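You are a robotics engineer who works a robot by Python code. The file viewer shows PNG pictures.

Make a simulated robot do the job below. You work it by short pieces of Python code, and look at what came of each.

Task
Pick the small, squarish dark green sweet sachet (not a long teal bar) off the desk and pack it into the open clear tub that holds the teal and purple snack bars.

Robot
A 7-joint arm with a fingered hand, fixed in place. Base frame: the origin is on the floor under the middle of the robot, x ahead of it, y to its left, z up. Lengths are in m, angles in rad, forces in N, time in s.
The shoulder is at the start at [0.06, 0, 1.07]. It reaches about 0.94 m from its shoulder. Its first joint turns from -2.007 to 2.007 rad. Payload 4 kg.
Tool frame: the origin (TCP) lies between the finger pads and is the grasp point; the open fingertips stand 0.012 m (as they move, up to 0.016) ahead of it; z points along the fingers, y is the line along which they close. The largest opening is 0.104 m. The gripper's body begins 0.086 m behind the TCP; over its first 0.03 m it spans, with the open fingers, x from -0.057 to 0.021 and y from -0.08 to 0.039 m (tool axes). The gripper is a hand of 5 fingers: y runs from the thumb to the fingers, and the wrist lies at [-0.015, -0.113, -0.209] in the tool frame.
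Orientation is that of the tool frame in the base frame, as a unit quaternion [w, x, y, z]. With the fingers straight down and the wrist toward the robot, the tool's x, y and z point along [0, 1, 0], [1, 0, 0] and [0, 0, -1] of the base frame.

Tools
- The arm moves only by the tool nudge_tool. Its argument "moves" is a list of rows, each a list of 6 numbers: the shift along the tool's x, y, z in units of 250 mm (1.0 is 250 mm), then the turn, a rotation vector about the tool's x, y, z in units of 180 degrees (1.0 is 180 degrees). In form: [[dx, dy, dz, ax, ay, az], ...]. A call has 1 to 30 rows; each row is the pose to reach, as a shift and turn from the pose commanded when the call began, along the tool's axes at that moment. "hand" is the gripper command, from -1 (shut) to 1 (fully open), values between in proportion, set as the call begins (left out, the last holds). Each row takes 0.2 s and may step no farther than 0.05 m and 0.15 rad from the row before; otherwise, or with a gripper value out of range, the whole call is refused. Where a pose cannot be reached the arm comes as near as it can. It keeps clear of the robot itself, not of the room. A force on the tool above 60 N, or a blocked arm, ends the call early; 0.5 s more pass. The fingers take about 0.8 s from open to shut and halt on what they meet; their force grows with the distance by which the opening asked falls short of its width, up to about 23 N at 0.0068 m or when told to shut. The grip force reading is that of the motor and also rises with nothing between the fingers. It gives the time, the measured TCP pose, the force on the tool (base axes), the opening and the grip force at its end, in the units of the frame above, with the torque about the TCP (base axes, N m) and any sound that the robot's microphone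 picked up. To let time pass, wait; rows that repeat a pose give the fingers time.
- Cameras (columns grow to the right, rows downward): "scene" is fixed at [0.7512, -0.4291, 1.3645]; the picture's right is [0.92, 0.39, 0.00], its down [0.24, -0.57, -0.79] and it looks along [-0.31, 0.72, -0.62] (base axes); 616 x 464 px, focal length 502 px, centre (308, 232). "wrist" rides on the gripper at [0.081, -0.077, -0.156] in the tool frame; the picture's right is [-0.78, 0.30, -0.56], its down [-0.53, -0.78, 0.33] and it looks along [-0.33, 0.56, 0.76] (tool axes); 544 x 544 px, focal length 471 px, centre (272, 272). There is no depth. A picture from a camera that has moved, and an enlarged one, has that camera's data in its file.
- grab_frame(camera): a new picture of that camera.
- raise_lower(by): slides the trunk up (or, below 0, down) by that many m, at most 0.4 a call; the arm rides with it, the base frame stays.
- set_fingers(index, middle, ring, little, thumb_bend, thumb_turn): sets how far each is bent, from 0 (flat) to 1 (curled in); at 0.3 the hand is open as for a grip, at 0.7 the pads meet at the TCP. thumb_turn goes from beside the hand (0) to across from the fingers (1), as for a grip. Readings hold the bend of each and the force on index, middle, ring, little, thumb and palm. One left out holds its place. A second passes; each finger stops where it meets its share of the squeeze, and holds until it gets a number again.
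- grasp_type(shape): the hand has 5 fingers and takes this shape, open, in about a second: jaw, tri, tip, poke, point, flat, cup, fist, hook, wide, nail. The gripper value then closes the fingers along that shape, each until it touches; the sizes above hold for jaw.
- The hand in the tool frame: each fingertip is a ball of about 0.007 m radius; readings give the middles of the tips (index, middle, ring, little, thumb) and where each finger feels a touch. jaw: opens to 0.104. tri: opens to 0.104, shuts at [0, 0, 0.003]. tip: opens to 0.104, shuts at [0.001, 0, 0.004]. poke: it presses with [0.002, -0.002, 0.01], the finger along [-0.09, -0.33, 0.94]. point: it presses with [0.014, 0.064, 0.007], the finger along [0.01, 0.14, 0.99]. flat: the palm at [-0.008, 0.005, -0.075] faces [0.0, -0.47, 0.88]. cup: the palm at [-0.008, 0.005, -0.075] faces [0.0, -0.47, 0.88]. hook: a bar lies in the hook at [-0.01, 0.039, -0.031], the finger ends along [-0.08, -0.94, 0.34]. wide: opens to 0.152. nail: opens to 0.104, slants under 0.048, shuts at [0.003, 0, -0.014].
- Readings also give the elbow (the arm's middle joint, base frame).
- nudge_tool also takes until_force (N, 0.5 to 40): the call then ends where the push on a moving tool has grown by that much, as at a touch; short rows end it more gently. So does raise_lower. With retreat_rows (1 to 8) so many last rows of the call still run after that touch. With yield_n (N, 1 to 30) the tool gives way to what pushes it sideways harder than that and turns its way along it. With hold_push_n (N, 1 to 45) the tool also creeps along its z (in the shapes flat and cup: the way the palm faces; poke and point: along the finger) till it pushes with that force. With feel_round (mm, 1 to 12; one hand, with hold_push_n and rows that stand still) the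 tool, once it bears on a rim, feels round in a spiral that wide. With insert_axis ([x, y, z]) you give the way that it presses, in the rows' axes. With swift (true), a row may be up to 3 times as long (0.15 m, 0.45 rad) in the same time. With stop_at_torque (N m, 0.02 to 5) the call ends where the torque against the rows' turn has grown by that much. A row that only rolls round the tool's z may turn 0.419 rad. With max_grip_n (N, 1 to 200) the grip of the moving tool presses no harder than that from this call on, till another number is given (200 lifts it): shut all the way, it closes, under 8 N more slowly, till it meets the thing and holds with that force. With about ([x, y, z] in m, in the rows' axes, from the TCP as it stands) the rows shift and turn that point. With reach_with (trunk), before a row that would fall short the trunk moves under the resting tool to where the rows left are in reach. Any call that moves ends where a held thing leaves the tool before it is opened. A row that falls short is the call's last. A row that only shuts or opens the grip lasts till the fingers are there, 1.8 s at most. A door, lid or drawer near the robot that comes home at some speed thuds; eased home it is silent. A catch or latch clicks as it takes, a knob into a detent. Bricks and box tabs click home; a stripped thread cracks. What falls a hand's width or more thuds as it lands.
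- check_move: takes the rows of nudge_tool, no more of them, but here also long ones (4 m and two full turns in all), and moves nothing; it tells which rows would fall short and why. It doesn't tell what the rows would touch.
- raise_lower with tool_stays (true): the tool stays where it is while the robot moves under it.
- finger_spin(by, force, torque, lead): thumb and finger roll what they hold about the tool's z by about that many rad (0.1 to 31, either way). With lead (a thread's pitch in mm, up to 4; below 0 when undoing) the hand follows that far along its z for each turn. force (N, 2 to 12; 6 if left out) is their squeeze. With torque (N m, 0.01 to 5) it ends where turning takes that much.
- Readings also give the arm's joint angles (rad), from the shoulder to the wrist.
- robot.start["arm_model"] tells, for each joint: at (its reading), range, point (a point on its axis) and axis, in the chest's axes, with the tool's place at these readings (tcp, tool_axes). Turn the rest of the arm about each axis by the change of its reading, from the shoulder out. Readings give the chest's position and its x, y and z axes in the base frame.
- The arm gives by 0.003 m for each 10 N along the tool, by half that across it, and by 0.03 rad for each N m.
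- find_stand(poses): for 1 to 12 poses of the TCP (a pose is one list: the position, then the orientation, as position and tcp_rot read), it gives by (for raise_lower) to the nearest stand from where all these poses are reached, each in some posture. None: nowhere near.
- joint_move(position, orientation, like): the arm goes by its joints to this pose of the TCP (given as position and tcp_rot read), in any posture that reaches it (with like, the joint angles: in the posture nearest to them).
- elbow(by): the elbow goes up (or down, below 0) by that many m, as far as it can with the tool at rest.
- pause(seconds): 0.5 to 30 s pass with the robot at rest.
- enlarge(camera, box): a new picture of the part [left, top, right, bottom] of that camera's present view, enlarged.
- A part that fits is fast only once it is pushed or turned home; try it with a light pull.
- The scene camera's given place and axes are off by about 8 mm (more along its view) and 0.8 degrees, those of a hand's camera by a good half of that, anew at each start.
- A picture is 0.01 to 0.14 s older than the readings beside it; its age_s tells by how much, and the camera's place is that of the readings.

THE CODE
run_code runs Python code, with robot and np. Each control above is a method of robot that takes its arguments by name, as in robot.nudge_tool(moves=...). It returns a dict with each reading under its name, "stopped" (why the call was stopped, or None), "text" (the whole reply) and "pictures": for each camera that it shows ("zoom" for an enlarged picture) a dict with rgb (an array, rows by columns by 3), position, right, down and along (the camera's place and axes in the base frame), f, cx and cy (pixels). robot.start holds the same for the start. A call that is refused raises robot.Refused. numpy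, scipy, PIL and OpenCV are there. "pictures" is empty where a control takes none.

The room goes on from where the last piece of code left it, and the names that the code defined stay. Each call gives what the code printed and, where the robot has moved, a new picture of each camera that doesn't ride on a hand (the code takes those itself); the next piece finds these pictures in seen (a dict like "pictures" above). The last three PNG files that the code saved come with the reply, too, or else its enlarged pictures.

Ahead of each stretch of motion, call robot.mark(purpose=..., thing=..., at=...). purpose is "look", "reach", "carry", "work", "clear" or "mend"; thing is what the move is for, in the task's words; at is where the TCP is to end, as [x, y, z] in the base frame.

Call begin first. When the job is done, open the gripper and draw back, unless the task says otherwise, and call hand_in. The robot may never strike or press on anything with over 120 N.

Request:
begin()

```text
The code runs in /workdir/runs/start0.
time_s: 0.0
position: [0.2259, 0.323, 1.0617]
tcp_rot: [0.001, 0.707, 0.708, -0.001]
force: [0.1, 0.0, -0.7]
torque: [0.02, 0.0, -0.02]
width: 0.1036
finger_force: 0.0
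shape: jaw
bend: [0.3, 0.3, 0.3, 0.3, 0.3, 0.97]
finger forces: [0.0, 0.0, 0.0, 0.0, 0.0, 0.0]
fingertips: [[0.0057, 0.0585, 0.0028], [-0.0108, 0.0593, 0.0043], [-0.0278, 0.0596, -0.0001], [-0.0432, 0.0573, -0.0189], [0.0003, -0.0592, 0.0022]]
joint angles: [-1.292, -0.017, 0.11, 2.026, -0.716, 1.124, 1.719]
elbow: [0.0571, -0.0076, 1.4172]
trunk travel left (down, up): [-0.65, 0.34]
chest position: [0.0002, 0.0015, 1.0699]
chest axes: [[1.0, -0.0002, -0.0002], [0.0002, 1.0, -0.0013], [0.0002, 0.0013, 1.0]]
at 0 s; pictures: scene
```

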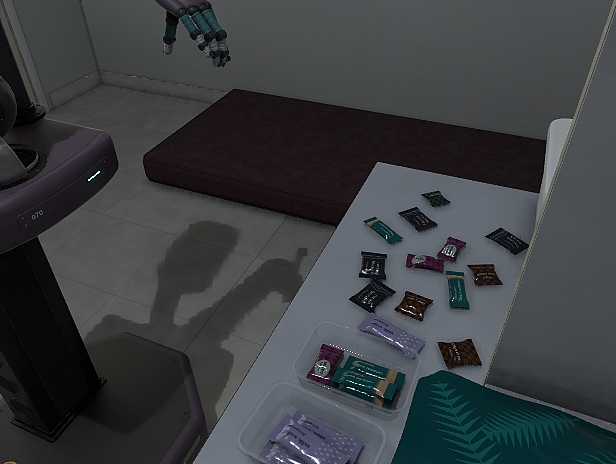

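```python
print(robot.start.keys())
for k,v in robot.start.items():
    if k not in('pictures','text'): print(k,v)
p=robot.start['pictures']['scene']
print({k:v for k,v in p.items() if k!='rgb'})
from PIL import Image
for i,b in enumerate([[340,160,540,310],[400,175,470,228],[230,290,450,464]]):
    r=robot.enlarge(camera='scene',box=b)
    z=r['pictures']['zoom']
    Image.fromarray(z['rgb']).save(f'z{i}.png')
    print(z['rgb'].shape,{k:v for k,v in z.items() if k!='rgb'})
```

```text
dict_keys(['stopped', 'text', 'time_s', 'position', 'tcp_rot', 'force', 'torque', 'width', 'finger_force', 'shape', 'bend', 'finger forces', 'fingertips', 'joint angles', 'elbow', 'trunk travel left (down, up)', 'chest position', 'chest axes', 'pictures', 'arm_model'])
stopped None
time_s 0.0
position [0.2259, 0.323, 1.0617]
tcp_rot [0.001, 0.707, 0.708, -0.001]
force [0.1, 0.0, -0.7]
torque [0.02, 0.0, -0.02]
width 0.1036
finger_force 0.0
shape jaw
bend [0.3, 0.3, 0.3, 0.3, 0.3, 0.97]
finger forces [0.0, 0.0, 0.0, 0.0, 0.0, 0.0]
fingertips [[0.0057, 0.0585, 0.0028], [-0.0108, 0.0593, 0.0043], [-0.0278, 0.0596, -0.0001], [-0.0432, 0.0573, -0.0189], [0.0003, -0.0592, 0.0022]]
joint angles [-1.292, -0.017, 0.11, 2.026, -0.716, 1.124, 1.719]
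elbow [0.0571, -0.0076, 1.4172]
trunk travel left (down, up) [-0.65, 0.34]
chest position [0.0002, 0.0015, 1.0699]
chest axes [[1.0, -0.0002, -0.0002], [0.0002, 1.0, -0.0013], [0.0002, 0.0013, 1.0]]
arm_model {'at': [-1.29242, -0.01745, 0.10926, 2.0265, -0.71524, 1.12486, 1.71897], 'range': [[-1.95477, 1.95477], [-0.31416, 2.70526], [-2.56563, 2.56563], [0.03491, 2.6529], [-2.86234, 2.86234], [-2.00713, 2.00713], [-3.00197, 3.00197]], 'point': [[0.0598, -0.0013, -0.0999], [0.0598, -0.0014, 0.0001], [0.0593, -0.0033, 0.1051], [0.0581, -0.0077, 0.3501], [0.0752, 0.0923, 0.3027], [0.1117, 0.3048, 0.2019], [0.1539, 0.3049, 0.146]], 'axis': [[0.0002, 0.0013, -1.0], [-0.9615, 0.2748, 0.0002], [-0.005, -0.0181, 0.9998], [-0.9857, 0.1684, -0.0019], [0.1534, 0.893, -0.4232], [-0.7898, -0.1466, -0.5956], [0.602, 0.0012, -0.7985]], 'slides': [False, False, False, False, False, False, False], 'tcp': [0.2253, 0.3201, -0.0072], 'tool_axes': [[0.0001, 1.0, 0.0016], [1.0, -0.0001, 0.0002], [0.0002, 0.0016, -1.0]]}
{'position': array([ 0.7512, -0.4291,  1.3645]), 'right': array([0.9207, 0.3903, 0.    ]), 'down': array([ 0.2408, -0.568 , -0.7871]), 'along': array([-0.3072,  0.7246, -0.6169]), 'f': 501.5, 'cx': 308.0, 'cy': 232.0, 'age_s': 0.027}
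(464, 616, 3) {'position': array([ 0.7512, -0.4291,  1.3645]), 'right': array([0.9207, 0.3903, 0.    ]), 'down': array([ 0.2408, -0.568 , -0.7871]), 'along': array([-0.3072,  0.7246, -0.6169]), 'f': 1544.5, 'cx': -98.6, 'cy': 222.8, 'age_s': 0.027}
(464, 616, 3) {'position': array([ 0.7512, -0.4291,  1.3645]), 'right': array([0.9207, 0.3903, 0.    ]), 'down': array([ 0.2408, -0.568 , -0.7871]), 'along': array([-0.3072,  0.7246, -0.6169]), 'f': 4390.1, 'cx': -803.8, 'cy': 499.0, 'age_s': 0.027}
(464, 616, 3) {'position': array([ 0.7512, -0.4291,  1.3645]), 'right': array([0.9207, 0.3903, 0.    ]), 'down': array([ 0.2408, -0.568 , -0.7871]), 'along': array([-0.3072,  0.7246, -0.6169]), 'f': 1337.2, 'cx': 222.7, 'cy': -154.7, 'age_s': 0.027}
at 0 s; pictures: z0.png, z1.png, z2.png
```

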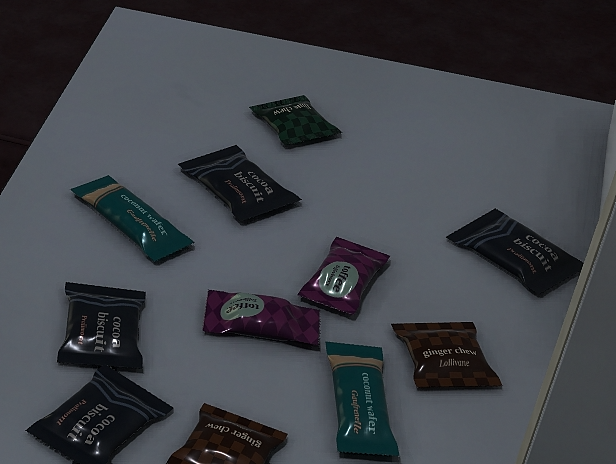

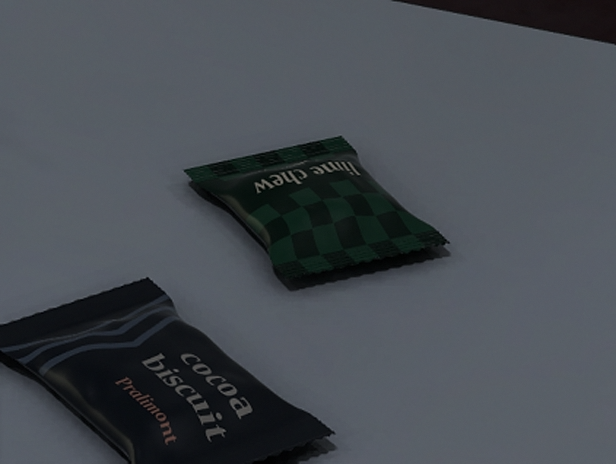

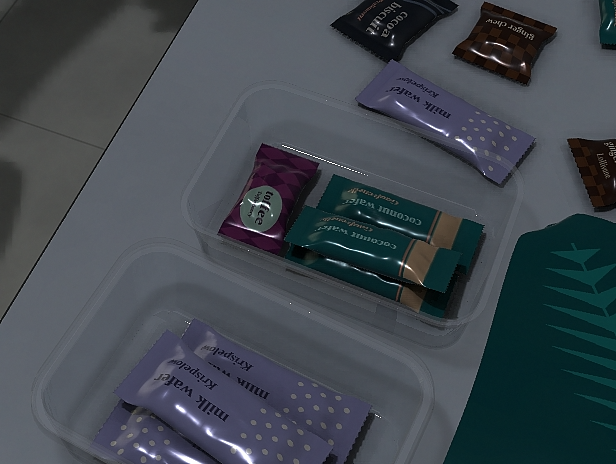

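```python
r=robot.grab_frame(camera='wrist')
w0=r['pictures']['wrist']
Image.fromarray(w0['rgb']).save('w0.png')
print({k:v for k,v in w0.items() if k!='rgb'})
S=robot.start['pictures']['scene']
def ray(p,u,v):
    d=p['along']+p['right']*(u-p['cx'])/p['f']+p['down']*(v-p['cy'])/p['f']
    return np.array(p['position']),d/np.linalg.norm(d)
def hit(p,u,v,z):
    o,d=ray(p,u,v); return o+d*(z-o[2])/d[2]
def proj(p,X):
    d=np.array(X)-p['position']; 
    return np.array([p['cx']+p['f']*d@p['right']/(d@p['along']),p['cy']+p['f']*d@p['down']/(d@p['along'])])
for z in (0.7,0.75,0.8,0.85):
    print(z,hit(S,436,199,z),hit(S,357,375,z),hit(S,377,162,z),hit(S,198,460,z))
```

```text
{'position': array([0.149 , 0.4035, 1.2172]), 'right': array([ 0.2963, -0.7751,  0.5582]), 'down': array([-0.7771, -0.5354, -0.331 ]), 'along': array([ 0.5553, -0.3357, -0.7608]), 'f': 471.0, 'cx': 272.0, 'cy': 272.0, 'age_s': 0.034}
0.7 [0.64766219 0.58403435 0.7       ] [0.63385064 0.04539885 0.7       ] [0.470564  0.6948123 0.7      ] [ 0.47873679 -0.16953097  0.7       ]
0.75 [0.65545284 0.50780152 0.75      ] [0.64268054 0.0096954  0.75      ] [0.49168033 0.61024403 0.75      ] [ 0.49923816 -0.18906212  0.75      ]
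0.8 [0.6632435  0.43156869 0.8       ] [ 0.65151044 -0.02600805  0.8       ] [0.51279666 0.52567576 0.8       ] [ 0.51973953 -0.20859327  0.8       ]
0.85 [0.67103415 0.35533585 0.85      ] [ 0.66034034 -0.0617115   0.85      ] [0.53391299 0.44110749 0.85      ] [ 0.5402409  -0.22812443  0.85      ]
at 0 s; pictures: w0.png
```

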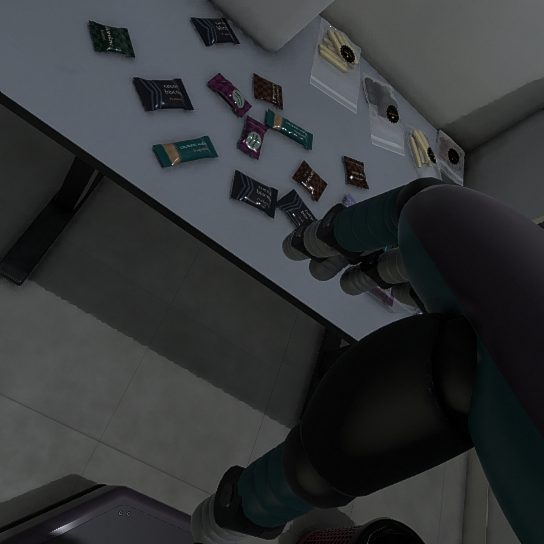

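```python
def zoom(cam,b,name,gain=1.0):
    r=robot.enlarge(camera=cam,box=b); z=r['pictures']['zoom']
    im=z['rgb'].astype(float)
    if gain!=1: im=255*(im/255)**(1/gain)
    Image.fromarray(im.clip(0,255).astype(np.uint8)).save(name); return z
def tri(pairs):
    A=np.zeros((3,3));b=np.zeros(3);rs=[]
    for p,u,v in pairs:
        o,d=ray(p,u,v);M=np.eye(3)-np.outer(d,d);A+=M;b+=M@o;rs.append((o,M))
    X=np.linalg.solve(A,b);return X,[np.linalg.norm(M@(X-o)) for o,M in rs]
zw1=zoom('wrist',[70,0,160,90],'z0.png',1.5)
zw2=zoom('wrist',[120,0,380,260],'z1.png',1.5)
zs1=zoom('scene',[400,175,470,228],'z2.png',1.5)
for n,a,b in [('green',(436,199),(110,40)),('cocoa',(418,220),(163,95)),('teal',(383,230),(185,152)),('cocoa2',(507,241),(215,31)),('ginger',(484,274),(268,91)),('cocoa3',(373,265),(254,193)),('ginger2',(414,305),(310,181)),('ginger3',(459,353),(355,172))]:
    print(n,tri([(S,*a),(w0,*b)]))
```

```text
green (array([0.65385679, 0.52115626, 0.74083692]), [np.float64(0.00039852931292710383), np.float64(0.00039852931292696066)])
cocoa (array([0.63511279, 0.4315905 , 0.73949454]), [np.float64(0.0001570794665501883), np.float64(0.00015707946655035533)])
teal (array([0.57741568, 0.36942556, 0.73980276]), [np.float64(0.0005670746529502206), np.float64(0.0005670746529501504)])
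cocoa2 (array([0.81223316, 0.42718265, 0.74176482]), [np.float64(0.0010704879712649907), np.float64(0.0010704879712648786)])
ginger (array([0.78367198, 0.31195827, 0.74211094]), [np.float64(0.0007041126797358189), np.float64(0.0007041126797359856)])
cocoa3 (array([0.59100548, 0.26103956, 0.73987138]), [np.float64(0.0008772170626856814), np.float64(0.0008772170626857398)])
ginger2 (array([0.68429445, 0.18810377, 0.74006052]), [np.float64(0.001155284138789978), np.float64(0.0011552841387899564)])
ginger3 (array([0.77223103, 0.1151009 , 0.74054625]), [np.float64(0.0010676302400132172), np.float64(0.0010676302400130528)])
at 0 s; pictures: z0.png, z1.png, z2.png
```

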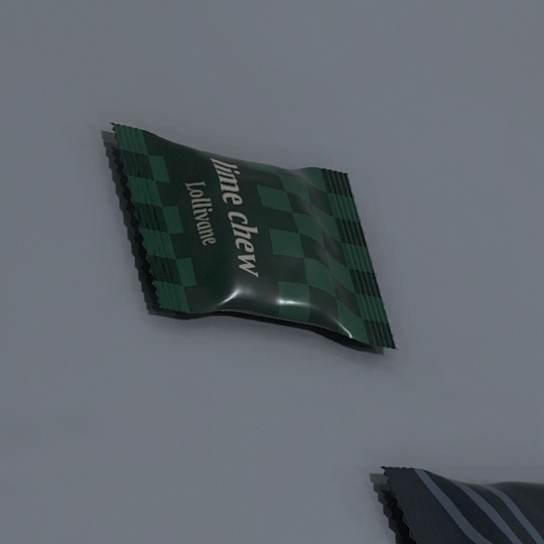

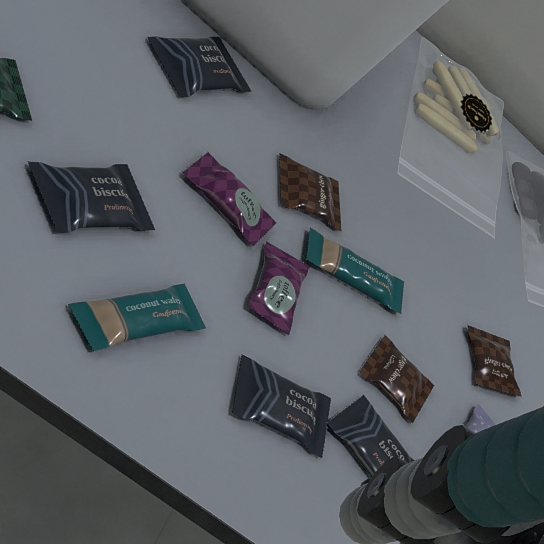

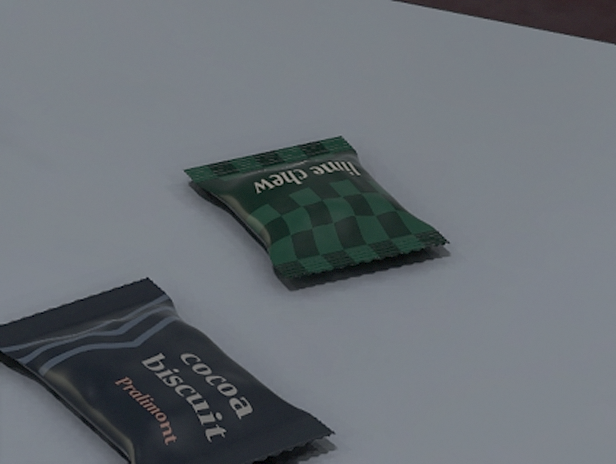

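```python
C={}
for n,a,b in [('A',(342,136),(112,123)),('B',(184,170),(158,309)),('C',(287,280),(396,349)),('D',(450,242),(347,173))]:
    X,e=tri([(zs1,*a),(zw1,*b)]);C[n]=X;print(n,X.round(4),np.round(e,4))
print('centre',np.mean(list(C.values()),0))
for a,b in ['AB','CD','AD','BC']: 
    d=C[a]-C[b];print(a,b,np.linalg.norm(d),np.degrees(np.arctan2(d[1],d[0])))
# text
print('l of lime',tri([(zs1,353,172),(zw1,218,161)]))
print('w of chew',tri([(zs1,258,189),(zw1,250,275)]))
zt=zoom('scene',[285,310,435,423],'z0.png',1.6)
zw3=zoom('wrist',[300,180,460,340],'z1.png',1.6)
Image.fromarray((255*(S['rgb']/255.)**(1/1.6)).astype(np.uint8)).resize((1232,928),Image.LANCZOS).save('z2.png')
```

```text
A [0.6536 0.5524 0.7443] [0.0001 0.0001]
B [0.6198 0.5226 0.7435] [0.0001 0.0001]
C [0.654  0.4848 0.7434] [0. 0.]
D [0.6876 0.5149 0.7442] [0.0004 0.0004]
centre [0.65374868 0.51869372 0.74387185]
A B 0.04506744244634381 41.34658388366303
C D 0.045203467104823966 -138.11068880798413
A D 0.05059736605011705 132.23050020713936
B C 0.05102338511356223 132.07098565582587
l of lime (array([0.66020594, 0.53254483, 0.74770678]), [np.float64(0.0004543169819394446), np.float64(0.0004543169819394923)])
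w of chew (array([0.6396311 , 0.51389338, 0.74814159]), [np.float64(0.0002273157455049498), np.float64(0.00022731574550496677)])
at 0 s; pictures: z0.png, z1.png, z2.png
```

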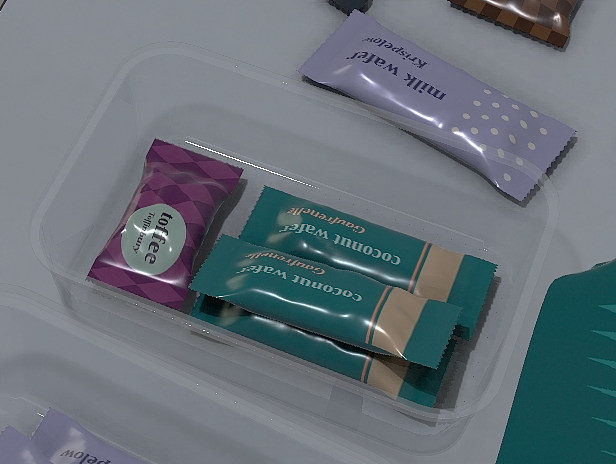

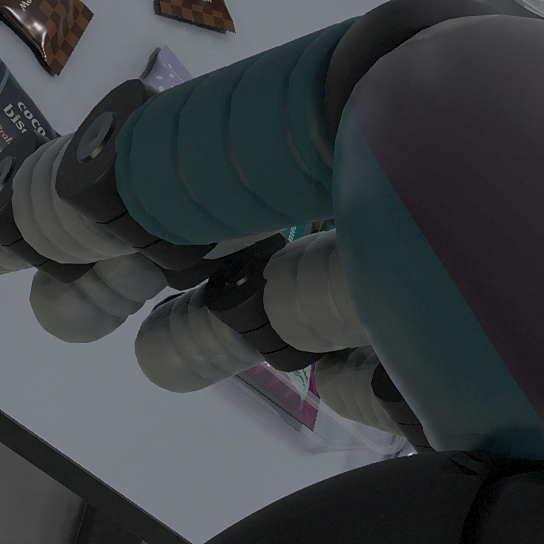

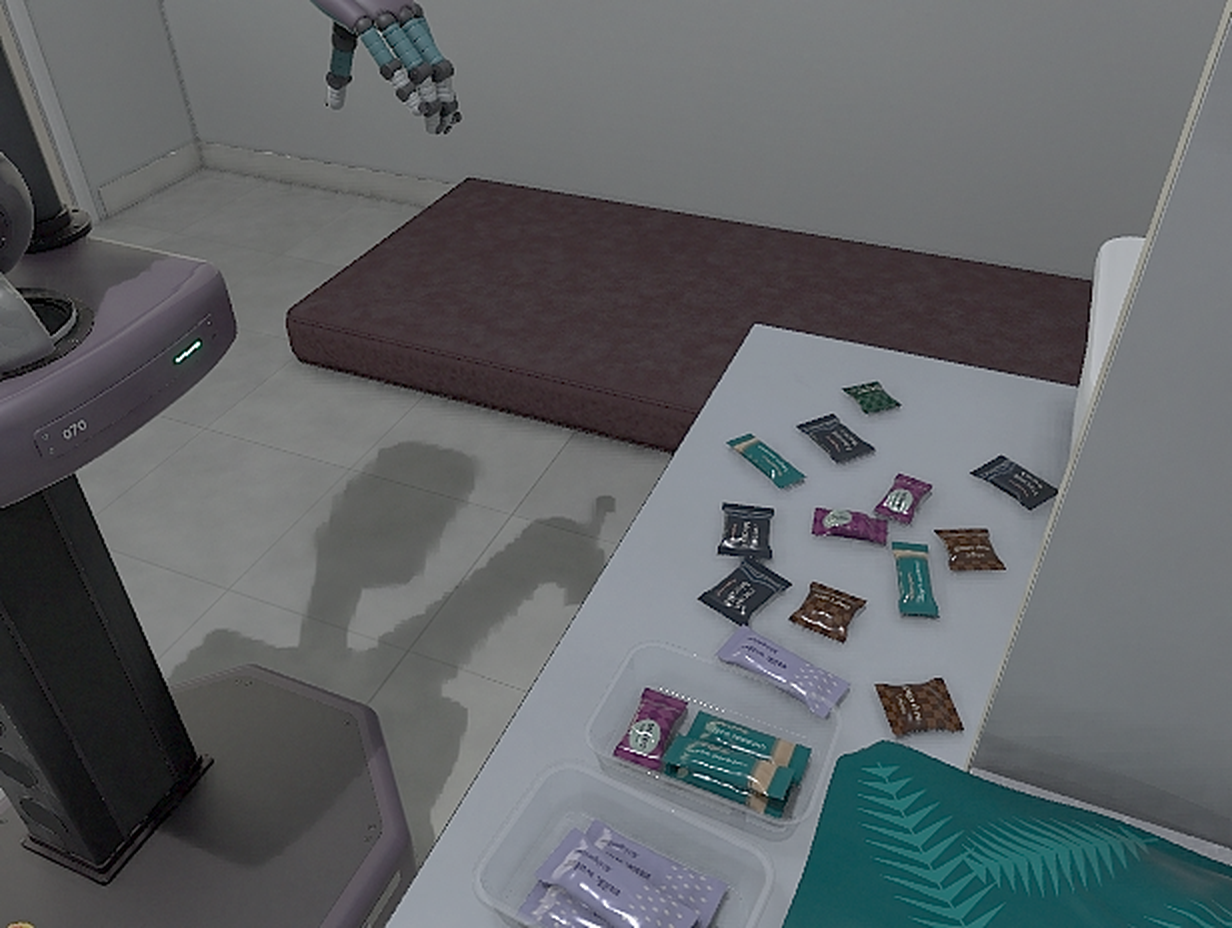

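```python
zoom('scene',[400,300,616,464],'z0.png',1.6)
zoom('wrist',[272,0,544,272],'z1.png',1.7)
zoom('scene',[450,80,616,300],'z2.png',1.6)
print(hit(S,485,385,0.737),hit(S,616,420,0.737))
for z in (0.737,0.8,0.9,1.0,1.1):
    X=hit(S,485,385,z);print(X,proj(w0,X))
for uv in [(335,65),(385,115),(420,145),(450,155),(275,52),(322,15),(465,185)]: print(uv,hit(w0,*uv,0.737))
```

```text
[0.81798732 0.07541799 0.737     ] [0.99101125 0.08790344 0.737     ]
[0.81798732 0.07541799 0.737     ] [374.58455403 168.97107798]
[0.81128198 0.02476519 0.8       ] [420.96344678 171.23110958]
[ 0.80063858 -0.05563608  0.9       ] [503.29541848 175.24312555]
[ 0.78999519 -0.13603736  1.        ] [598.52255987 179.88351983]
[ 0.77935179 -0.21643863  1.1       ] [709.93181984 185.31246463]
(335, 65) [0.98073197 0.22224974 0.737     ]
(385, 115) [0.97211877 0.0844567  0.737     ]
(420, 145) [ 0.9793623  -0.01741122  0.737     ]
(450, 155) [ 1.0324547  -0.10545856  0.737     ]
(275, 52) [0.88221492 0.33134198 0.737     ]
(322, 15) [1.08074063 0.28749743 0.737     ]
(465, 185) [ 0.98540396 -0.1618299   0.737     ]
at 0 s; pictures: z0.png, z1.png, z2.png
```

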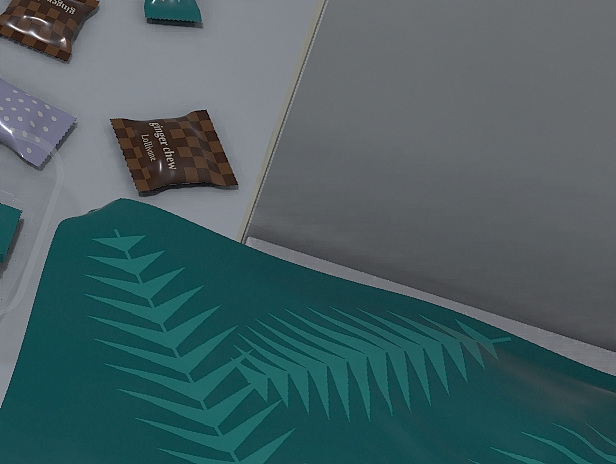

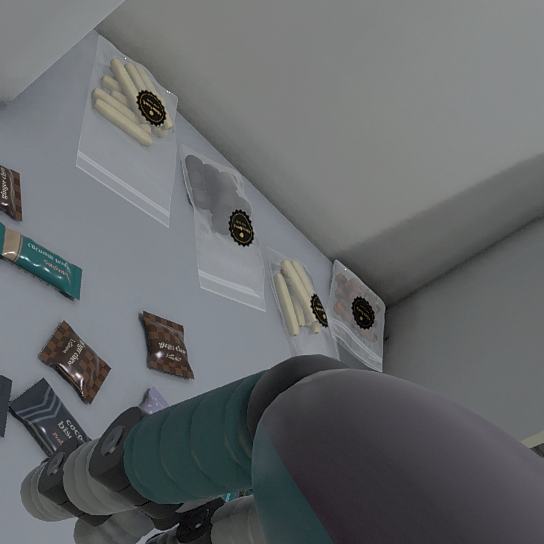

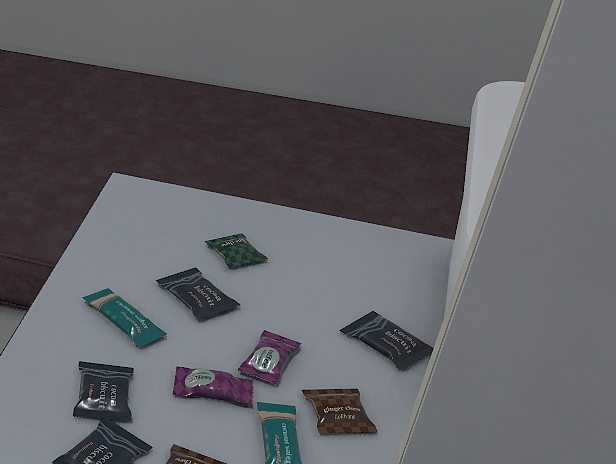

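```python
from scipy.spatial.transform import Rotation as Ro, Slerp
def q2R(q): return Ro.from_quat([q[1],q[2],q[3],q[0]])
def R2q(R): q=R.as_quat(); return [q[3],q[0],q[1],q[2]]
def down(az):
    a=np.radians(az); y=np.array([np.cos(a),np.sin(a),0]); z=np.array([0,0,-1.]); return Ro.from_matrix(np.c_[np.cross(y,z),y,z])
cmdP=np.array(robot.start['position']); cmdR=q2R(robot.start['tcp_rot'])
def rows_of(poses):
    return [list(cmdR.inv().apply(np.array(p)-cmdP)/0.25)+list((cmdR.inv()*R).as_rotvec()/np.pi) for p,R in poses]
# partition edge
o1,d1=ray(S,550,192);o2,d2=ray(w0,539,220)
t=np.linalg.solve(np.c_[d1[:2],-d2[:2]],(o2-o1)[:2]);print('edge',o1+t[0]*d1,o2+t[1]*d2)
for z in (0.737,0.76,0.78,0.79,0.80):
    print(z,[hit(zt,*uv,z)[:2].round(3).tolist() for uv in [(140,25),(575,180),(490,450),(10,262)]])
print('toffee',[hit(zt,*uv,0.745)[:2].round(3).tolist() for uv in [(153,140),(243,168),(183,312),(88,279)]])
print('far teal',[hit(zt,*uv,0.745)[:2].round(3).tolist() for uv in [(263,186),(498,263),(470,340)]])
print('top teal',[hit(zt,*uv,0.757)[:2].round(3).tolist() for uv in [(222,235),(461,302),(442,367),(190,288)]])
print('near teal',[hit(zt,*uv,0.745)[:2].round(3).tolist() for uv in [(190,332),(432,408)]])
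G=np.array([0.6537,0.5187,0.755])
print(robot.check_move(moves=rows_of([(G+[0,0,0.08],down(41.7)),(G,down(41.7)),(G+[0,0,0.12],down(41.7)),([0.64,0.03,0.88],down(0)),([0.64,0.03,0.78],down(0))]))['text'])
print(robot.find_stand(poses=[list(G)+R2q(down(41.7)),[0.64,0.03,0.78]+R2q(down(0))])['text'])
```

```text
edge [ 0.78444658 -0.15883816  1.2082167 ] [ 0.78444658 -0.15883816  0.89688935]
0.737 [[0.545, 0.105], [0.725, 0.097], [0.723, -0.025], [0.544, -0.02]]
0.76 [[0.552, 0.086], [0.726, 0.078], [0.724, -0.04], [0.552, -0.035]]
0.78 [[0.559, 0.069], [0.727, 0.061], [0.725, -0.053], [0.558, -0.048]]
0.79 [[0.562, 0.06], [0.727, 0.053], [0.726, -0.059], [0.562, -0.054]]
0.8 [[0.565, 0.052], [0.728, 0.044], [0.726, -0.065], [0.565, -0.061]]
toffee [[0.574, 0.047], [0.61, 0.047], [0.611, -0.02], [0.575, -0.02]]
far teal [[0.619, 0.042], [0.708, 0.043], [0.707, 0.008]]
top teal [[0.615, 0.007], [0.701, 0.013], [0.702, -0.014], [0.613, -0.018]]
near teal [[0.617, -0.027], [0.702, -0.022]]
every row is in reach
fingertips at the last pose, as now bent (base frame): [[0.697, 0.035, 0.777], [0.698, 0.018, 0.776], [0.698, 0.001, 0.78], [0.696, -0.014, 0.798], [0.58, 0.029, 0.778]]
by: None
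at 0 s; pictures: scene
```

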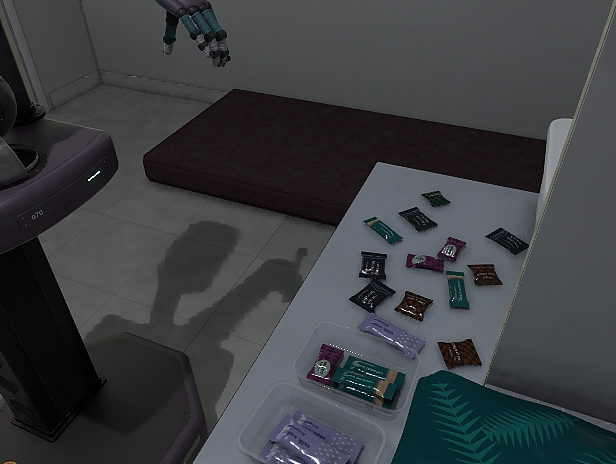

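```python
print(R2q(down(41.7)),R2q(down(0)))
for P,az in [(G,41.7),([0.64,0.02,0.78],0)]:
    print(robot.find_stand(poses=[[float(x) for x in list(P)+R2q(down(az))]])['text'])
def smooth_path(way,step=0.04,rstep=0.12,n=None):
    # way: list of (pos,R); bezier through control points, eased
    P=np.array([w[0] for w in way],float)
    from math import comb
    m=len(P)-1
    ts=np.linspace(0,1,400)
    B=sum(comb(m,i)*((1-ts)**(m-i)*ts**i)[:,None]*P[i] for i in range(m+1))
    L=np.r_[0,np.cumsum(np.linalg.norm(np.diff(B,axis=0),axis=1))]
    sl=Slerp([0,1],Ro.concatenate([way[0][1],way[-1][1]]))
    ang=(way[0][1].inv()*way[-1][1]).magnitude()
    N=n or max(2,int(np.ceil(max(L[-1]/step,ang/rstep)*1.3)))
    u=np.arange(1,N+1)/N
    s=0.5*u+0.5*(0.5-0.5*np.cos(np.pi*u))
    return [(np.array([np.interp(x*L[-1],L,B[:,k]) for k in range(3)]),sl(min(x,1))) for x in s]
pre=G+[0,0,0.075]
path=smooth_path([(cmdP,cmdR),(pre+[-0.06,-0.03,0.14],None),(pre,down(41.7))],step=0.045)
print(len(path),max(np.linalg.norm(a[0]-b[0]) for a,b in zip(path,path[1:])))
print(robot.check_move(moves=rows_of(path+[(G+[0,0,-0.01],down(41.7))]))['text'])
```

```text
[np.float64(0.0), np.float64(0.40912690289544584), np.float64(0.9124774941483107), np.float64(0.0)] [np.float64(0.0), np.float64(0.7071067811865475), np.float64(0.7071067811865475), np.float64(0.0)]
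by: None
by: 0.0
16 0.043048050983534
every row is in reach
fingertips at the last pose, as now bent (base frame): [[0.693, 0.561, 0.743], [0.705, 0.549, 0.742], [0.716, 0.536, 0.746], [0.725, 0.523, 0.765], [0.609, 0.479, 0.744]]
at 0 s; pictures: scene
```

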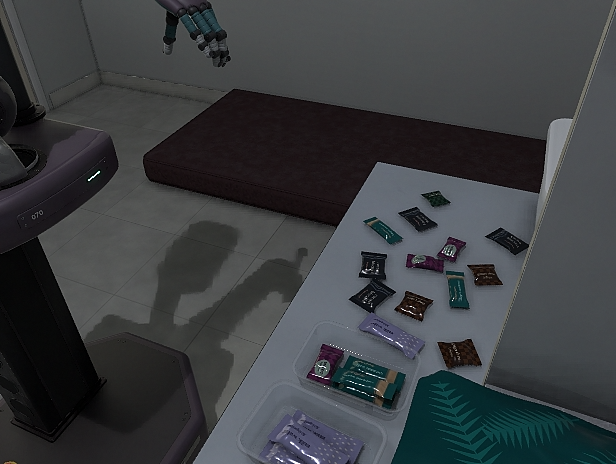

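```python
def go(poses,**kw):
    global cmdP,cmdR
    r=robot.nudge_tool(moves=[[float(x) for x in row] for row in rows_of(poses)],**kw)
    if r['stopped'] is None: cmdP,cmdR=np.array(poses[-1][0]),poses[-1][1]
    else: cmdP,cmdR=np.array(r['position']),q2R(r['tcp_rot'])
    print(r['text']);return r
robot.mark(purpose='reach',thing='dark green sweet sachet',at=[float(x) for x in G])
r=robot.grasp_type(shape='tri');print(r['text'])
r=go(path,hand=0.3)
w1=robot.grab_frame(camera='wrist')['pictures']['wrist']
Image.fromarray((255*(w1['rgb']/255.)**(1/1.5)).astype(np.uint8)).save('w1.png')
print({k:proj(w1,v).round(1) for k,v in C.items()})
```

```text
time_s: 0.9
position: [0.2261, 0.3229, 1.0619]
tcp_rot: [0.001, 0.707, 0.708, -0.001]
force: [-0.2, 0.0, -0.3]
torque: [-0.04, 0.0, -0.01]
width: 0.1022
finger_force: 0.2
shape: tri
bend: [0.31, 0.3, 0.92, 0.92, 0.3, 0.97]
finger forces: [0.0, 0.1, 0.0, 0.1, 0.0, 0.1]
fingertips: [[0.0072, 0.0583, 0.0029], [-0.0088, 0.0586, 0.0045], [-0.025, -0.0076, -0.0502], [-0.0358, -0.01, -0.0554], [0.0003, -0.0592, 0.0022]]
joint angles: [-1.292, -0.017, 0.108, 2.025, -0.716, 1.126, 1.717]
elbow: [0.0571, -0.0076, 1.4172]
trunk travel left (down, up): [-0.65, 0.34]
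chest position: [0.0002, 0.0015, 1.0699]
chest axes: [[1.0, 0.0, -0.0002], [0.0, 1.0, -0.0013], [0.0002, 0.0013, 1.0]]
time_s: 5.5
position: [0.6518, 0.5162, 0.8317]
tcp_rot: [0.0, 0.409, 0.913, 0.001]
force: [-1.2, 0.4, 0.7]
torque: [-0.01, -0.01, 0.03]
width: 0.0666
finger_force: 0.0
shape: tri
bend: [0.44, 0.44, 0.95, 0.96, 0.44, 0.99]
finger forces: [0.0, 0.1, 0.0, 0.1, 0.1, 0.1]
fingertips: [[0.0095, 0.0407, 0.0038], [-0.008, 0.0411, 0.0058], [-0.0248, -0.0069, -0.0553], [-0.0374, -0.0088, -0.0623], [-0.0002, -0.0413, 0.0029]]
joint angles: [-0.571, 1.342, 0.424, 0.59, -0.522, 0.614, 0.141]
elbow: [0.3475, 0.1826, 1.1486]
joints allow a turn about the tool's z of: [0.698, -0.524]
trunk travel left (down, up): [-0.65, 0.34]
chest position: [0.0014, 0.0017, 1.0699]
chest axes: [[1.0, 0.0, -0.002], [0.0, 1.0, -0.0021], [0.002, 0.0021, 1.0]]
{'A': array([160.7, 324.2]), 'B': array([121. , 399.9]), 'C': array([205.4, 441.7]), 'D': array([234.6, 366.4])}
at 6 s; pictures: scene, w1.png
```

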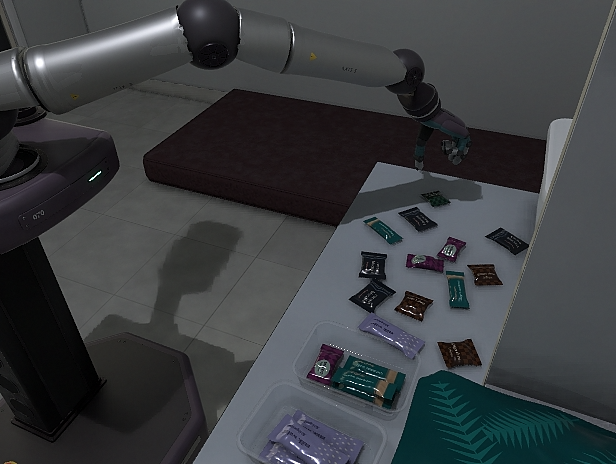

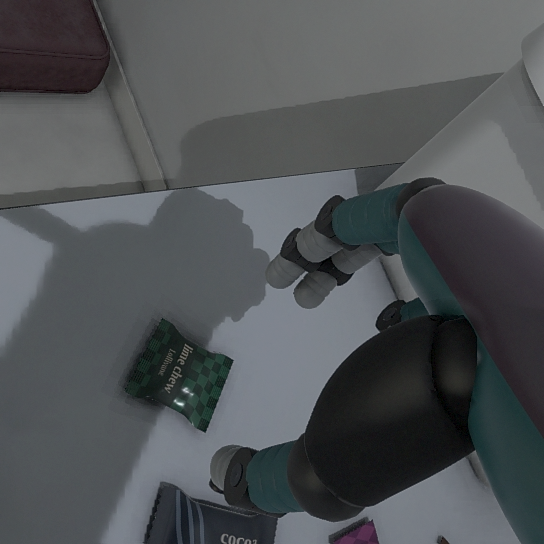

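```python
zw4=zoom('wrist',[110,305,250,445],'z0.png',1.7)
zs2=zoom('scene',[390,110,510,230],'z1.png',1.7)
print(robot.grab_frame(camera='wrist')['text'])
print({k:v for k,v in w1.items() if k!='rgb'})
R=q2R(r['tcp_rot']);P=np.array(r['position'])
tips=[P+R.apply(t) for t in r['fingertips']]
print([proj(w1,t).round(1) for t in tips]);print([proj(zs2,t).round(1) for t in tips])
```

```text
taken
{'position': array([0.5401, 0.5235, 0.9859]), 'right': array([ 0.7382, -0.3831,  0.5552]), 'down': array([-0.224 , -0.9155, -0.334 ]), 'along': array([ 0.6363,  0.1221, -0.7617]), 'f': 471.0, 'cx': 272.0, 'cy': 272.0, 'age_s': 0.043}
[array([277. , 266.9]), array([304.1, 288.1]), array([421.5, 377. ]), array([465.5, 397.3]), array([232.3, 459.1])]
[array([329.2, 194.3]), array([346.6, 212.8]), array([305.1, 140.4]), array([317.5, 140.1]), array([205.3, 226.7])]
at 6 s; pictures: z0.png, z1.png
```

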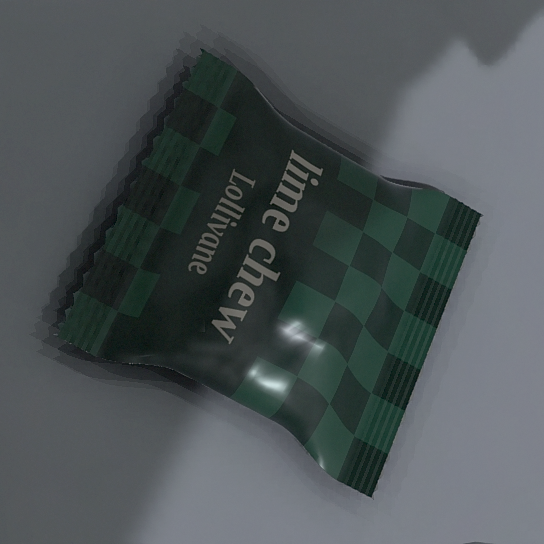

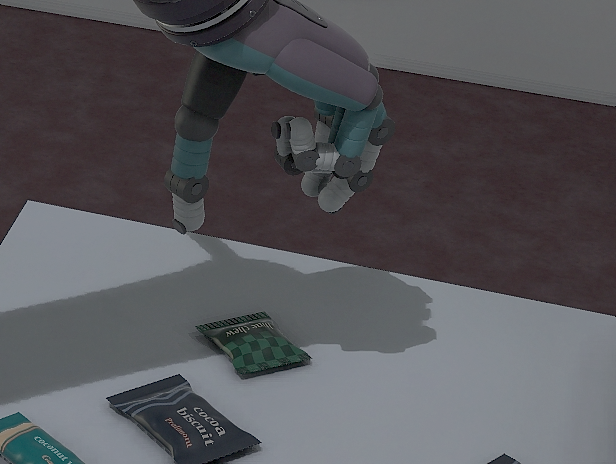

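```python
from PIL import ImageDraw
def mark_im(z,pts,name,rad=None):
    im=Image.fromarray((255*(z['rgb']/255.)**(1/1.7)).astype(np.uint8));d=ImageDraw.Draw(im)
    for X in pts:
        u,v=proj(z,X);rr=z['f']*0.007/((X-z['position'])@z['along'])
        d.ellipse([u-rr,v-rr,u+rr,v+rr],outline='red')
    im.save(name)
za=zoom('wrist',[250,225,350,325],'z0.png',1.7);mark_im(za,tips[:2],'z0.png')
zb=zoom('wrist',[185,415,285,515],'z1.png',1.7);mark_im(zb,tips[4:],'z1.png')
zc=zoom('scene',[405,130,485,190],'z2.png',1.7);mark_im(zc,[tips[i] for i in (0,1,4)],'z2.png')
print([proj(za,t).round(1) for t in tips[:2]],proj(zb,tips[4]),[proj(zc,tips[i]).round(1) for i in (0,1,4)])
```

```text
[array([146.9, 227.9]), array([294.4, 343.1])] [257.40950712 239.80305377] [array([388.8, 234. ]), array([423.5, 270.9]), array([142.1, 298.5])]
at 6 s; pictures: z0.png, z1.png, z2.png
```

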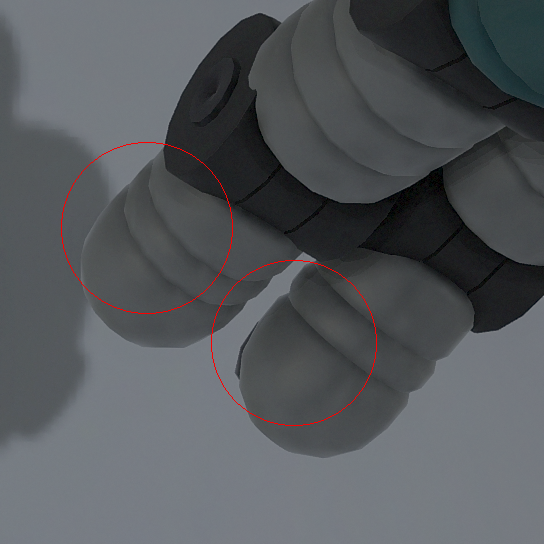

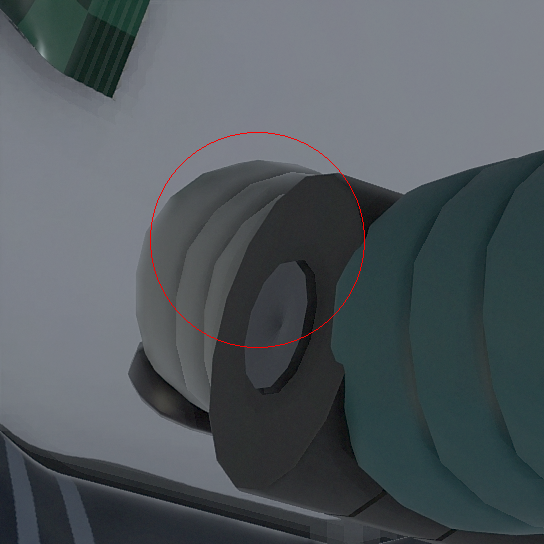

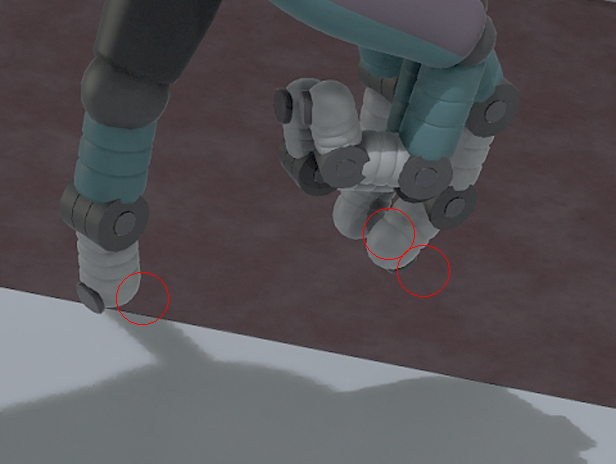

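```python
from scipy.optimize import least_squares
def corr(p,e):
    M=np.c_[p['right'],p['down'],p['along']]
    M2=M@Ro.from_rotvec(e[3:]).as_matrix()
    q={k:v for k,v in p.items() if k!='rgb'}
    q.update(position=p['position']+M@e[:3],right=M2[:,0],down=M2[:,1],along=M2[:,2]);return q
feats={'A':[('s',zs1,342,136),('w',zw1,112,123),('w',zw4,202,48)],
'B':[('s',zs1,184,170),('w',zw1,158,309),('w',zw4,54,337)],
'C':[('s',zs1,287,280),('w',zw1,396,349),('w',zw4,373,498)],
'D':[('s',zs1,450,242),('w',zw1,347,173),('w',zw4,482,214)],
'l':[('s',zs1,353,172),('w',zw1,218,161),('w',zw4,305,160)],
'w':[('s',zs1,258,189),('w',zw1,250,275),('w',zw4,222,338)]}
for n,a,b in [('cocoa',(418,220),(163,95)),('teal',(383,230),(185,152)),('cocoa2',(507,241),(215,31)),('ginger',(484,274),(268,91)),('cocoa3',(373,265),(254,193)),('ginger2',(414,305),(310,181)),('ginger3',(459,353),(355,172))]:
    feats[n]=[('s',S,*a),('w',w0,*b)]
known=[('w',za,165,264,tips[0]),('w',za,325,372,tips[1]),('w',zb,245,280,tips[4]),('s',zc,358,215,tips[0]),('s',zc,392,245,tips[1]),('s',zc,113,283,tips[4])]
def fit():
    names=list(feats)
    X0=np.array([tri([o[1:] for o in feats[n]])[0] for n in names])
    def res(x):
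        e={'s':x[:6],'w':x[6:12]};out=list(x[:3]/[0.005,0.005,0.008])+list(x[3:6]/0.009)+list(x[6:9]/0.003)+list(x[9:12]/0.005)
        for i,n in enumerate(names):
            for c,p,u,v in feats[n]:
                sig=max(1.5,p['f']*0.0012)
                out+=list((proj(corr(p,e[c]),x[12+3*i:15+3*i])-[u,v])/sig)
        for c,p,u,v,X in known:
            sig=p['f']*0.001/np.linalg.norm(X-p['position'])
            out+=list((proj(corr(p,e[c]),X)-[u,v])/sig)
        return np.array(out)
    s=least_squares(res,np.r_[np.zeros(12),X0.ravel()],x_scale=0.01)
    cov=np.linalg.inv(s.jac.T@s.jac);sd=np.sqrt(np.diag(cov))
    print('cost',s.cost,s.x[:12].round(4))
    F={n:s.x[12+3*i:15+3*i] for i,n in enumerate(names)}
    for i,n in enumerate(names):print(n,F[n].round(4),sd[12+3*i:15+3*i].round(4))
    return s.x[:6],s.x[6:12],F
es,ew,F=fit()
cen=np.mean([F[k] for k in 'ABCD'],0);print(cen)
for a,b in ['AB','DC','AD','BC']: 
    d=F[a]-F[b];print(a,b,np.linalg.norm(d),np.degrees(np.arctan2(d[1],d[0])))
zz=corr(zw4,ew)
a,b=hit(zz,345,160,cen[2]),hit(zz,215,385,cen[2]);print('waist',np.linalg.norm(a-b),(a+b)/2)
```

```text
cost 8.502645099966502 [ 0.0031  0.0002 -0.0035 -0.0025  0.002   0.0113  0.0001 -0.0019  0.0024
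  0.0019 -0.005  -0.0062]
A [0.6608 0.5593 0.7346] [0.0009 0.0006 0.0014]
B [0.6263 0.5282 0.7348] [0.0008 0.0006 0.0013]
C [0.661  0.4901 0.7348] [0.0009 0.0006 0.0013]
D [0.6952 0.5211 0.7346] [0.001  0.0006 0.0014]
l [0.6677 0.5385 0.7389] [0.0009 0.0006 0.0014]
w [0.6463 0.5195 0.7393] [0.0008 0.0006 0.0013]
cocoa [0.6415 0.4361 0.7314] [0.0027 0.002  0.0031]
teal [0.5827 0.3728 0.7329] [0.0026 0.0019 0.0031]
cocoa2 [0.821  0.4326 0.7319] [0.0029 0.0023 0.0031]
ginger [0.7912 0.316  0.7335] [0.0028 0.0023 0.0031]
cocoa3 [0.5962 0.2641 0.734 ] [0.0027 0.0021 0.003 ]
ginger2 [0.6898 0.1908 0.7334] [0.0028 0.0024 0.0031]
ginger3 [0.7784 0.1175 0.733 ] [0.003  0.0026 0.0034]
[0.66080712 0.52468674 0.73471278]
A B 0.04645948000212809 42.01418722973841
D C 0.046077657671763195 42.213621733650015
A D 0.05144158150028329 131.91917140075628
B C 0.05160275234248499 132.34369679809865
waist 0.03863043596505483 [0.66046856 0.52514714 0.73471278]
at 6 s; pictures: none, as the robot has not moved
```

```python
def camM(p): return np.c_[p['right'],p['down'],p['along']]
R0=q2R(robot.start['tcp_rot']).as_matrix();P0=np.array(robot.start['position'])
Mc=R0.T@camM(w0);tc=R0.T@(w0['position']-P0);print(tc)
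def tcp_from(p):
    Rm=camM(p)@Mc.T;Rr=Ro.from_matrix(Rm);return p['position']-Rr.apply(tc),Rr
for p in (w1,zw4,za):
    Pn,Rn=tcp_from(p);print(Pn.round(4),np.round(R2q(Rn),4))
g=robot.grab_frame(camera='wrist');print({k:v for k,v in g.items() if k!='pictures'})
tips=[Pn+Rn.apply(t) for t in r['fingertips']]
known=[('w',za,165,264,tips[0]),('w',za,325,372,tips[1]),('w',zb,245,280,tips[4]),('s',zc,358,215,tips[0]),('s',zc,392,245,tips[1]),('s',zc,113,283,tips[4])]
es,ew,F=fit();cen=np.mean([F[k] for k in 'ABCD'],0);print(cen,cmdP)
```

```text
[ 0.08016872 -0.07678645 -0.15572709]
[0.6508 0.5152 0.8301] [-4.000e-04  4.081e-01  9.129e-01  7.000e-04]
[0.6508 0.5152 0.8301] [-4.000e-04  4.081e-01  9.129e-01  7.000e-04]
[0.6508 0.5152 0.8301] [-4.000e-04  4.081e-01  9.129e-01  7.000e-04]
{'stopped': None, 'text': 'taken', 'taken': ''}
cost 8.210524235680337 [ 0.0023  0.0009 -0.0031 -0.0031  0.0016  0.0118 -0.0014 -0.0006  0.0027
  0.0008 -0.0037 -0.0052]
A [0.6598 0.5584 0.7331] [0.0009 0.0006 0.0014]
B [0.6253 0.5273 0.7333] [0.0008 0.0006 0.0013]
C [0.66   0.4891 0.7333] [0.0009 0.0006 0.0013]
D [0.6941 0.52   0.7331] [0.001  0.0006 0.0014]
l [0.6667 0.5376 0.7373] [0.0009 0.0006 0.0014]
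w [0.6452 0.5185 0.7378] [0.0008 0.0006 0.0013]
cocoa [0.6404 0.4352 0.7299] [0.0027 0.002  0.0031]
teal [0.5815 0.372  0.7313] [0.0026 0.0019 0.0031]
cocoa2 [0.8199 0.4314 0.7304] [0.0029 0.0023 0.0031]
ginger [0.7901 0.3148 0.7321] [0.0028 0.0023 0.0031]
cocoa3 [0.595  0.2632 0.7325] [0.0027 0.0021 0.003 ]
ginger2 [0.6886 0.1898 0.7319] [0.0028 0.0024 0.0031]
ginger3 [0.7773 0.1164 0.7317] [0.003  0.0026 0.0034]
[0.65980123 0.52373032 0.73319809] [0.6537 0.5187 0.83  ]
at 6 s; pictures: none, as the robot has not moved
```

```python
cmdP=Pn.copy()
Rg=down(42.1)*Ro.from_rotvec(np.radians([-2.5,-4.5,0]))
T=np.array(r['fingertips'])[[0,1,4]]
print(Rg.apply(T).round(4))
mid=np.array([0.0003,0,0.004])
Gp=cen-Rg.apply(mid);print(Gp)
low=np.array([Gp[0],Gp[1],0.749])
path=smooth_path([(cmdP,cmdR),(low+[0,0,0.045],None),(low,Rg)],step=0.02)
print(len(path))
print(robot.check_move(moves=rows_of(path+[(low-[0,0,0.018],Rg)]))['text'])
```

```text
[[ 0.0241  0.0342 -0.0028]
 [ 0.0362  0.0215 -0.0034]
 [-0.0302 -0.0279 -0.0047]]
[0.6596617  0.523624   0.73720549]
6
every row is in reach
fingertips at the last pose, as now bent (base frame): [[0.687, 0.56, 0.729], [0.699, 0.547, 0.73], [0.669, 0.504, 0.788], [0.675, 0.494, 0.796], [0.632, 0.499, 0.727]]
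at 6 s; pictures: scene
```

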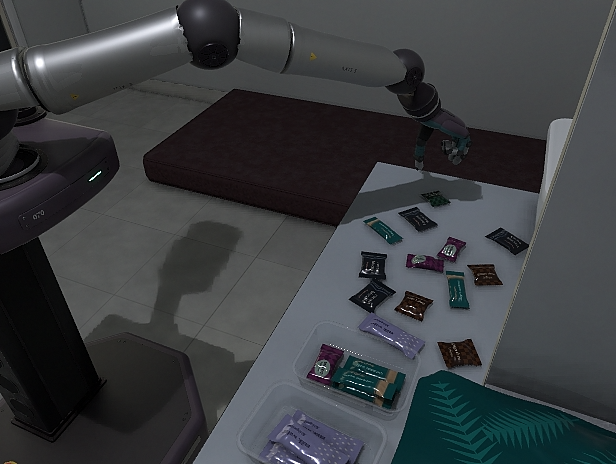

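```python
wc=corr(w1,ew);sc=corr(zs1,es)
Rt=down(42.1)
for X in [hit(wc,162,482,0.733),hit(sc,148,277,0.733),hit(sc,0,325,0.733),hit(sc,172,300,0.733),hit(wc,200,499,0.733)]:
    print(X.round(4),Rt.inv().apply(X-cen).round(4))
```

```text
[0.6281 0.4776 0.733 ] [-0.013  -0.0544  0.0002]
[0.6278 0.478  0.733 ] [-0.0125 -0.0544  0.0002]
[0.5989 0.4447 0.733 ] [-0.0178 -0.0982  0.0002]
[0.6355 0.4706 0.733 ] [-0.0231 -0.0537  0.0002]
[0.6438 0.4603 0.733 ] [-0.0363 -0.0544  0.0002]
at 6 s; pictures: none, as the robot has not moved
```

```python
Rg=down(42.1)*Ro.from_rotvec(np.radians([-2.2,-4.5,0]))
low=np.array([Gp[0],Gp[1],0.747])
path=smooth_path([(cmdP,cmdR),(low+[0,0,0.05],None),(low,Rg)],step=0.018)
robot.mark(purpose='reach',thing='dark green sweet sachet',at=[float(x) for x in Gp])
r=go(path,hand=0.135)
w2=robot.grab_frame(camera='wrist')['pictures']['wrist']
Pn,Rn=tcp_from(w2);print(Pn,R2q(Rn),R2q(Rg))
zw5=zoom('wrist',[170,250,390,470],'z0.png',1.7)
zs3=zoom('scene',[400,165,480,225],'z1.png',1.7)
print({k:proj(corr(zw5,ew),F[k]).round(1) for k in 'ABCDlw'})
```

```text
time_s: 7.4
position: [0.6606, 0.5255, 0.7475]
tcp_rot: [0.04, 0.405, 0.914, 0.003]
force: [-0.3, 0.9, -0.1]
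torque: [0.01, -0.02, 0.0]
width: 0.0581
finger_force: 0.0
shape: tri
bend: [0.47, 0.48, 0.95, 0.96, 0.48, 1.0]
finger forces: [0.1, 0.1, 0.0, 0.0, 0.0, 0.1]
fingertips: [[0.0092, 0.0375, 0.0043], [-0.0089, 0.0357, 0.0035], [-0.0248, -0.0069, -0.0553], [-0.0355, -0.0076, -0.0618], [0.0, -0.0386, 0.004]]
joint angles: [-0.644, 1.543, 0.351, 0.419, -0.559, 0.529, 0.159]
elbow: [0.3392, 0.2111, 1.0792]
joints allow a turn about the tool's z of: [0.524, -0.349]
trunk travel left (down, up): [-0.65, 0.34]
chest position: [0.0015, 0.0019, 1.0699]
chest axes: [[1.0, 0.0, -0.002], [0.0, 1.0, -0.0023], [0.002, 0.0023, 1.0]]
[0.65927148 0.52675608 0.74835424] [np.float64(0.041250933340849366), np.float64(0.40316434517709154), np.float64(0.9141915559729912), np.float64(0.0032665370221587964)] [np.float64(0.04366833633603269), np.float64(0.4055515145724805), np.float64(0.9130270931869757), np.float64(0.0016039127632264639)]
{'A': array([135.8, 117.9]), 'B': array([ 29. , 365.2]), 'C': array([280.6, 509.3]), 'D': array([345.4, 267.6]), 'l': array([222. , 215.6]), 'w': array([167.9, 368.4])}
at 7 s; pictures: scene, z0.png, z1.png
```

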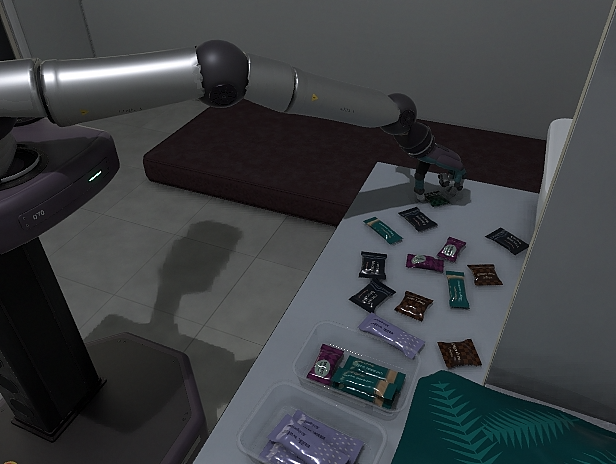

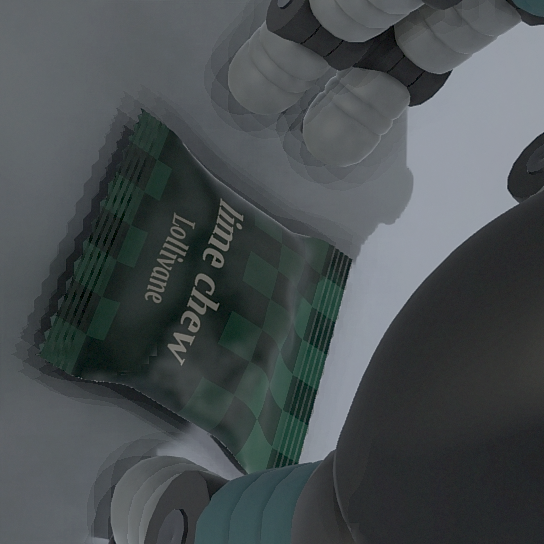

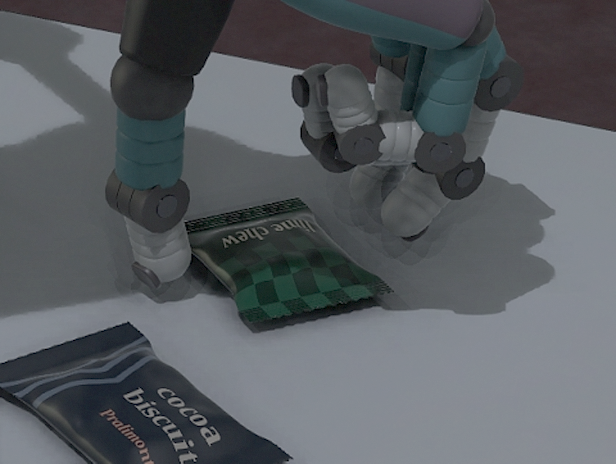

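```python
z5=corr(zw5,ew)
obs={'A':(142,109),'B':(37,352),'D':(353,259)}
# solve translation of the known corner set
def rs(t): return np.concatenate([proj(z5,F[k]+t)-obs[k] for k in obs])
s=least_squares(rs,np.zeros(3),x_scale=0.01);print(s.x,s.fun)
s2=least_squares(lambda t:rs(np.r_[t,0]),np.zeros(2),x_scale=0.01);print(s2.x,s2.fun)
c2=cen+np.r_[s2.x,0]
print('sachet in tool',Rn.inv().apply(c2-Pn),'base offset',c2-Pn)
T=np.array(r['fingertips'])[[0,1,4]];print(Pn+Rn.apply(T))
```

```text
[0.00132272 0.00117882 0.00109454] [ 0.89056026 -1.02312232  0.33236727  1.38987021 -1.3997439  -0.64417542]
[0.00209421 0.00115311] [ 0.84385286 -0.03252737  1.07367627  0.68714778 -2.68137822 -0.63366191]
sachet in tool [-2.03973458e-03  7.50345947e-05  1.53601712e-02] base offset [ 0.00262396 -0.00187265 -0.01515616]
[[0.6810618  0.55873148 0.7448706 ]
 [0.69182739 0.5441914  0.74691471]
 [0.63114055 0.50059594 0.7428535 ]]
at 7 s; pictures: none, as the robot has not moved
```

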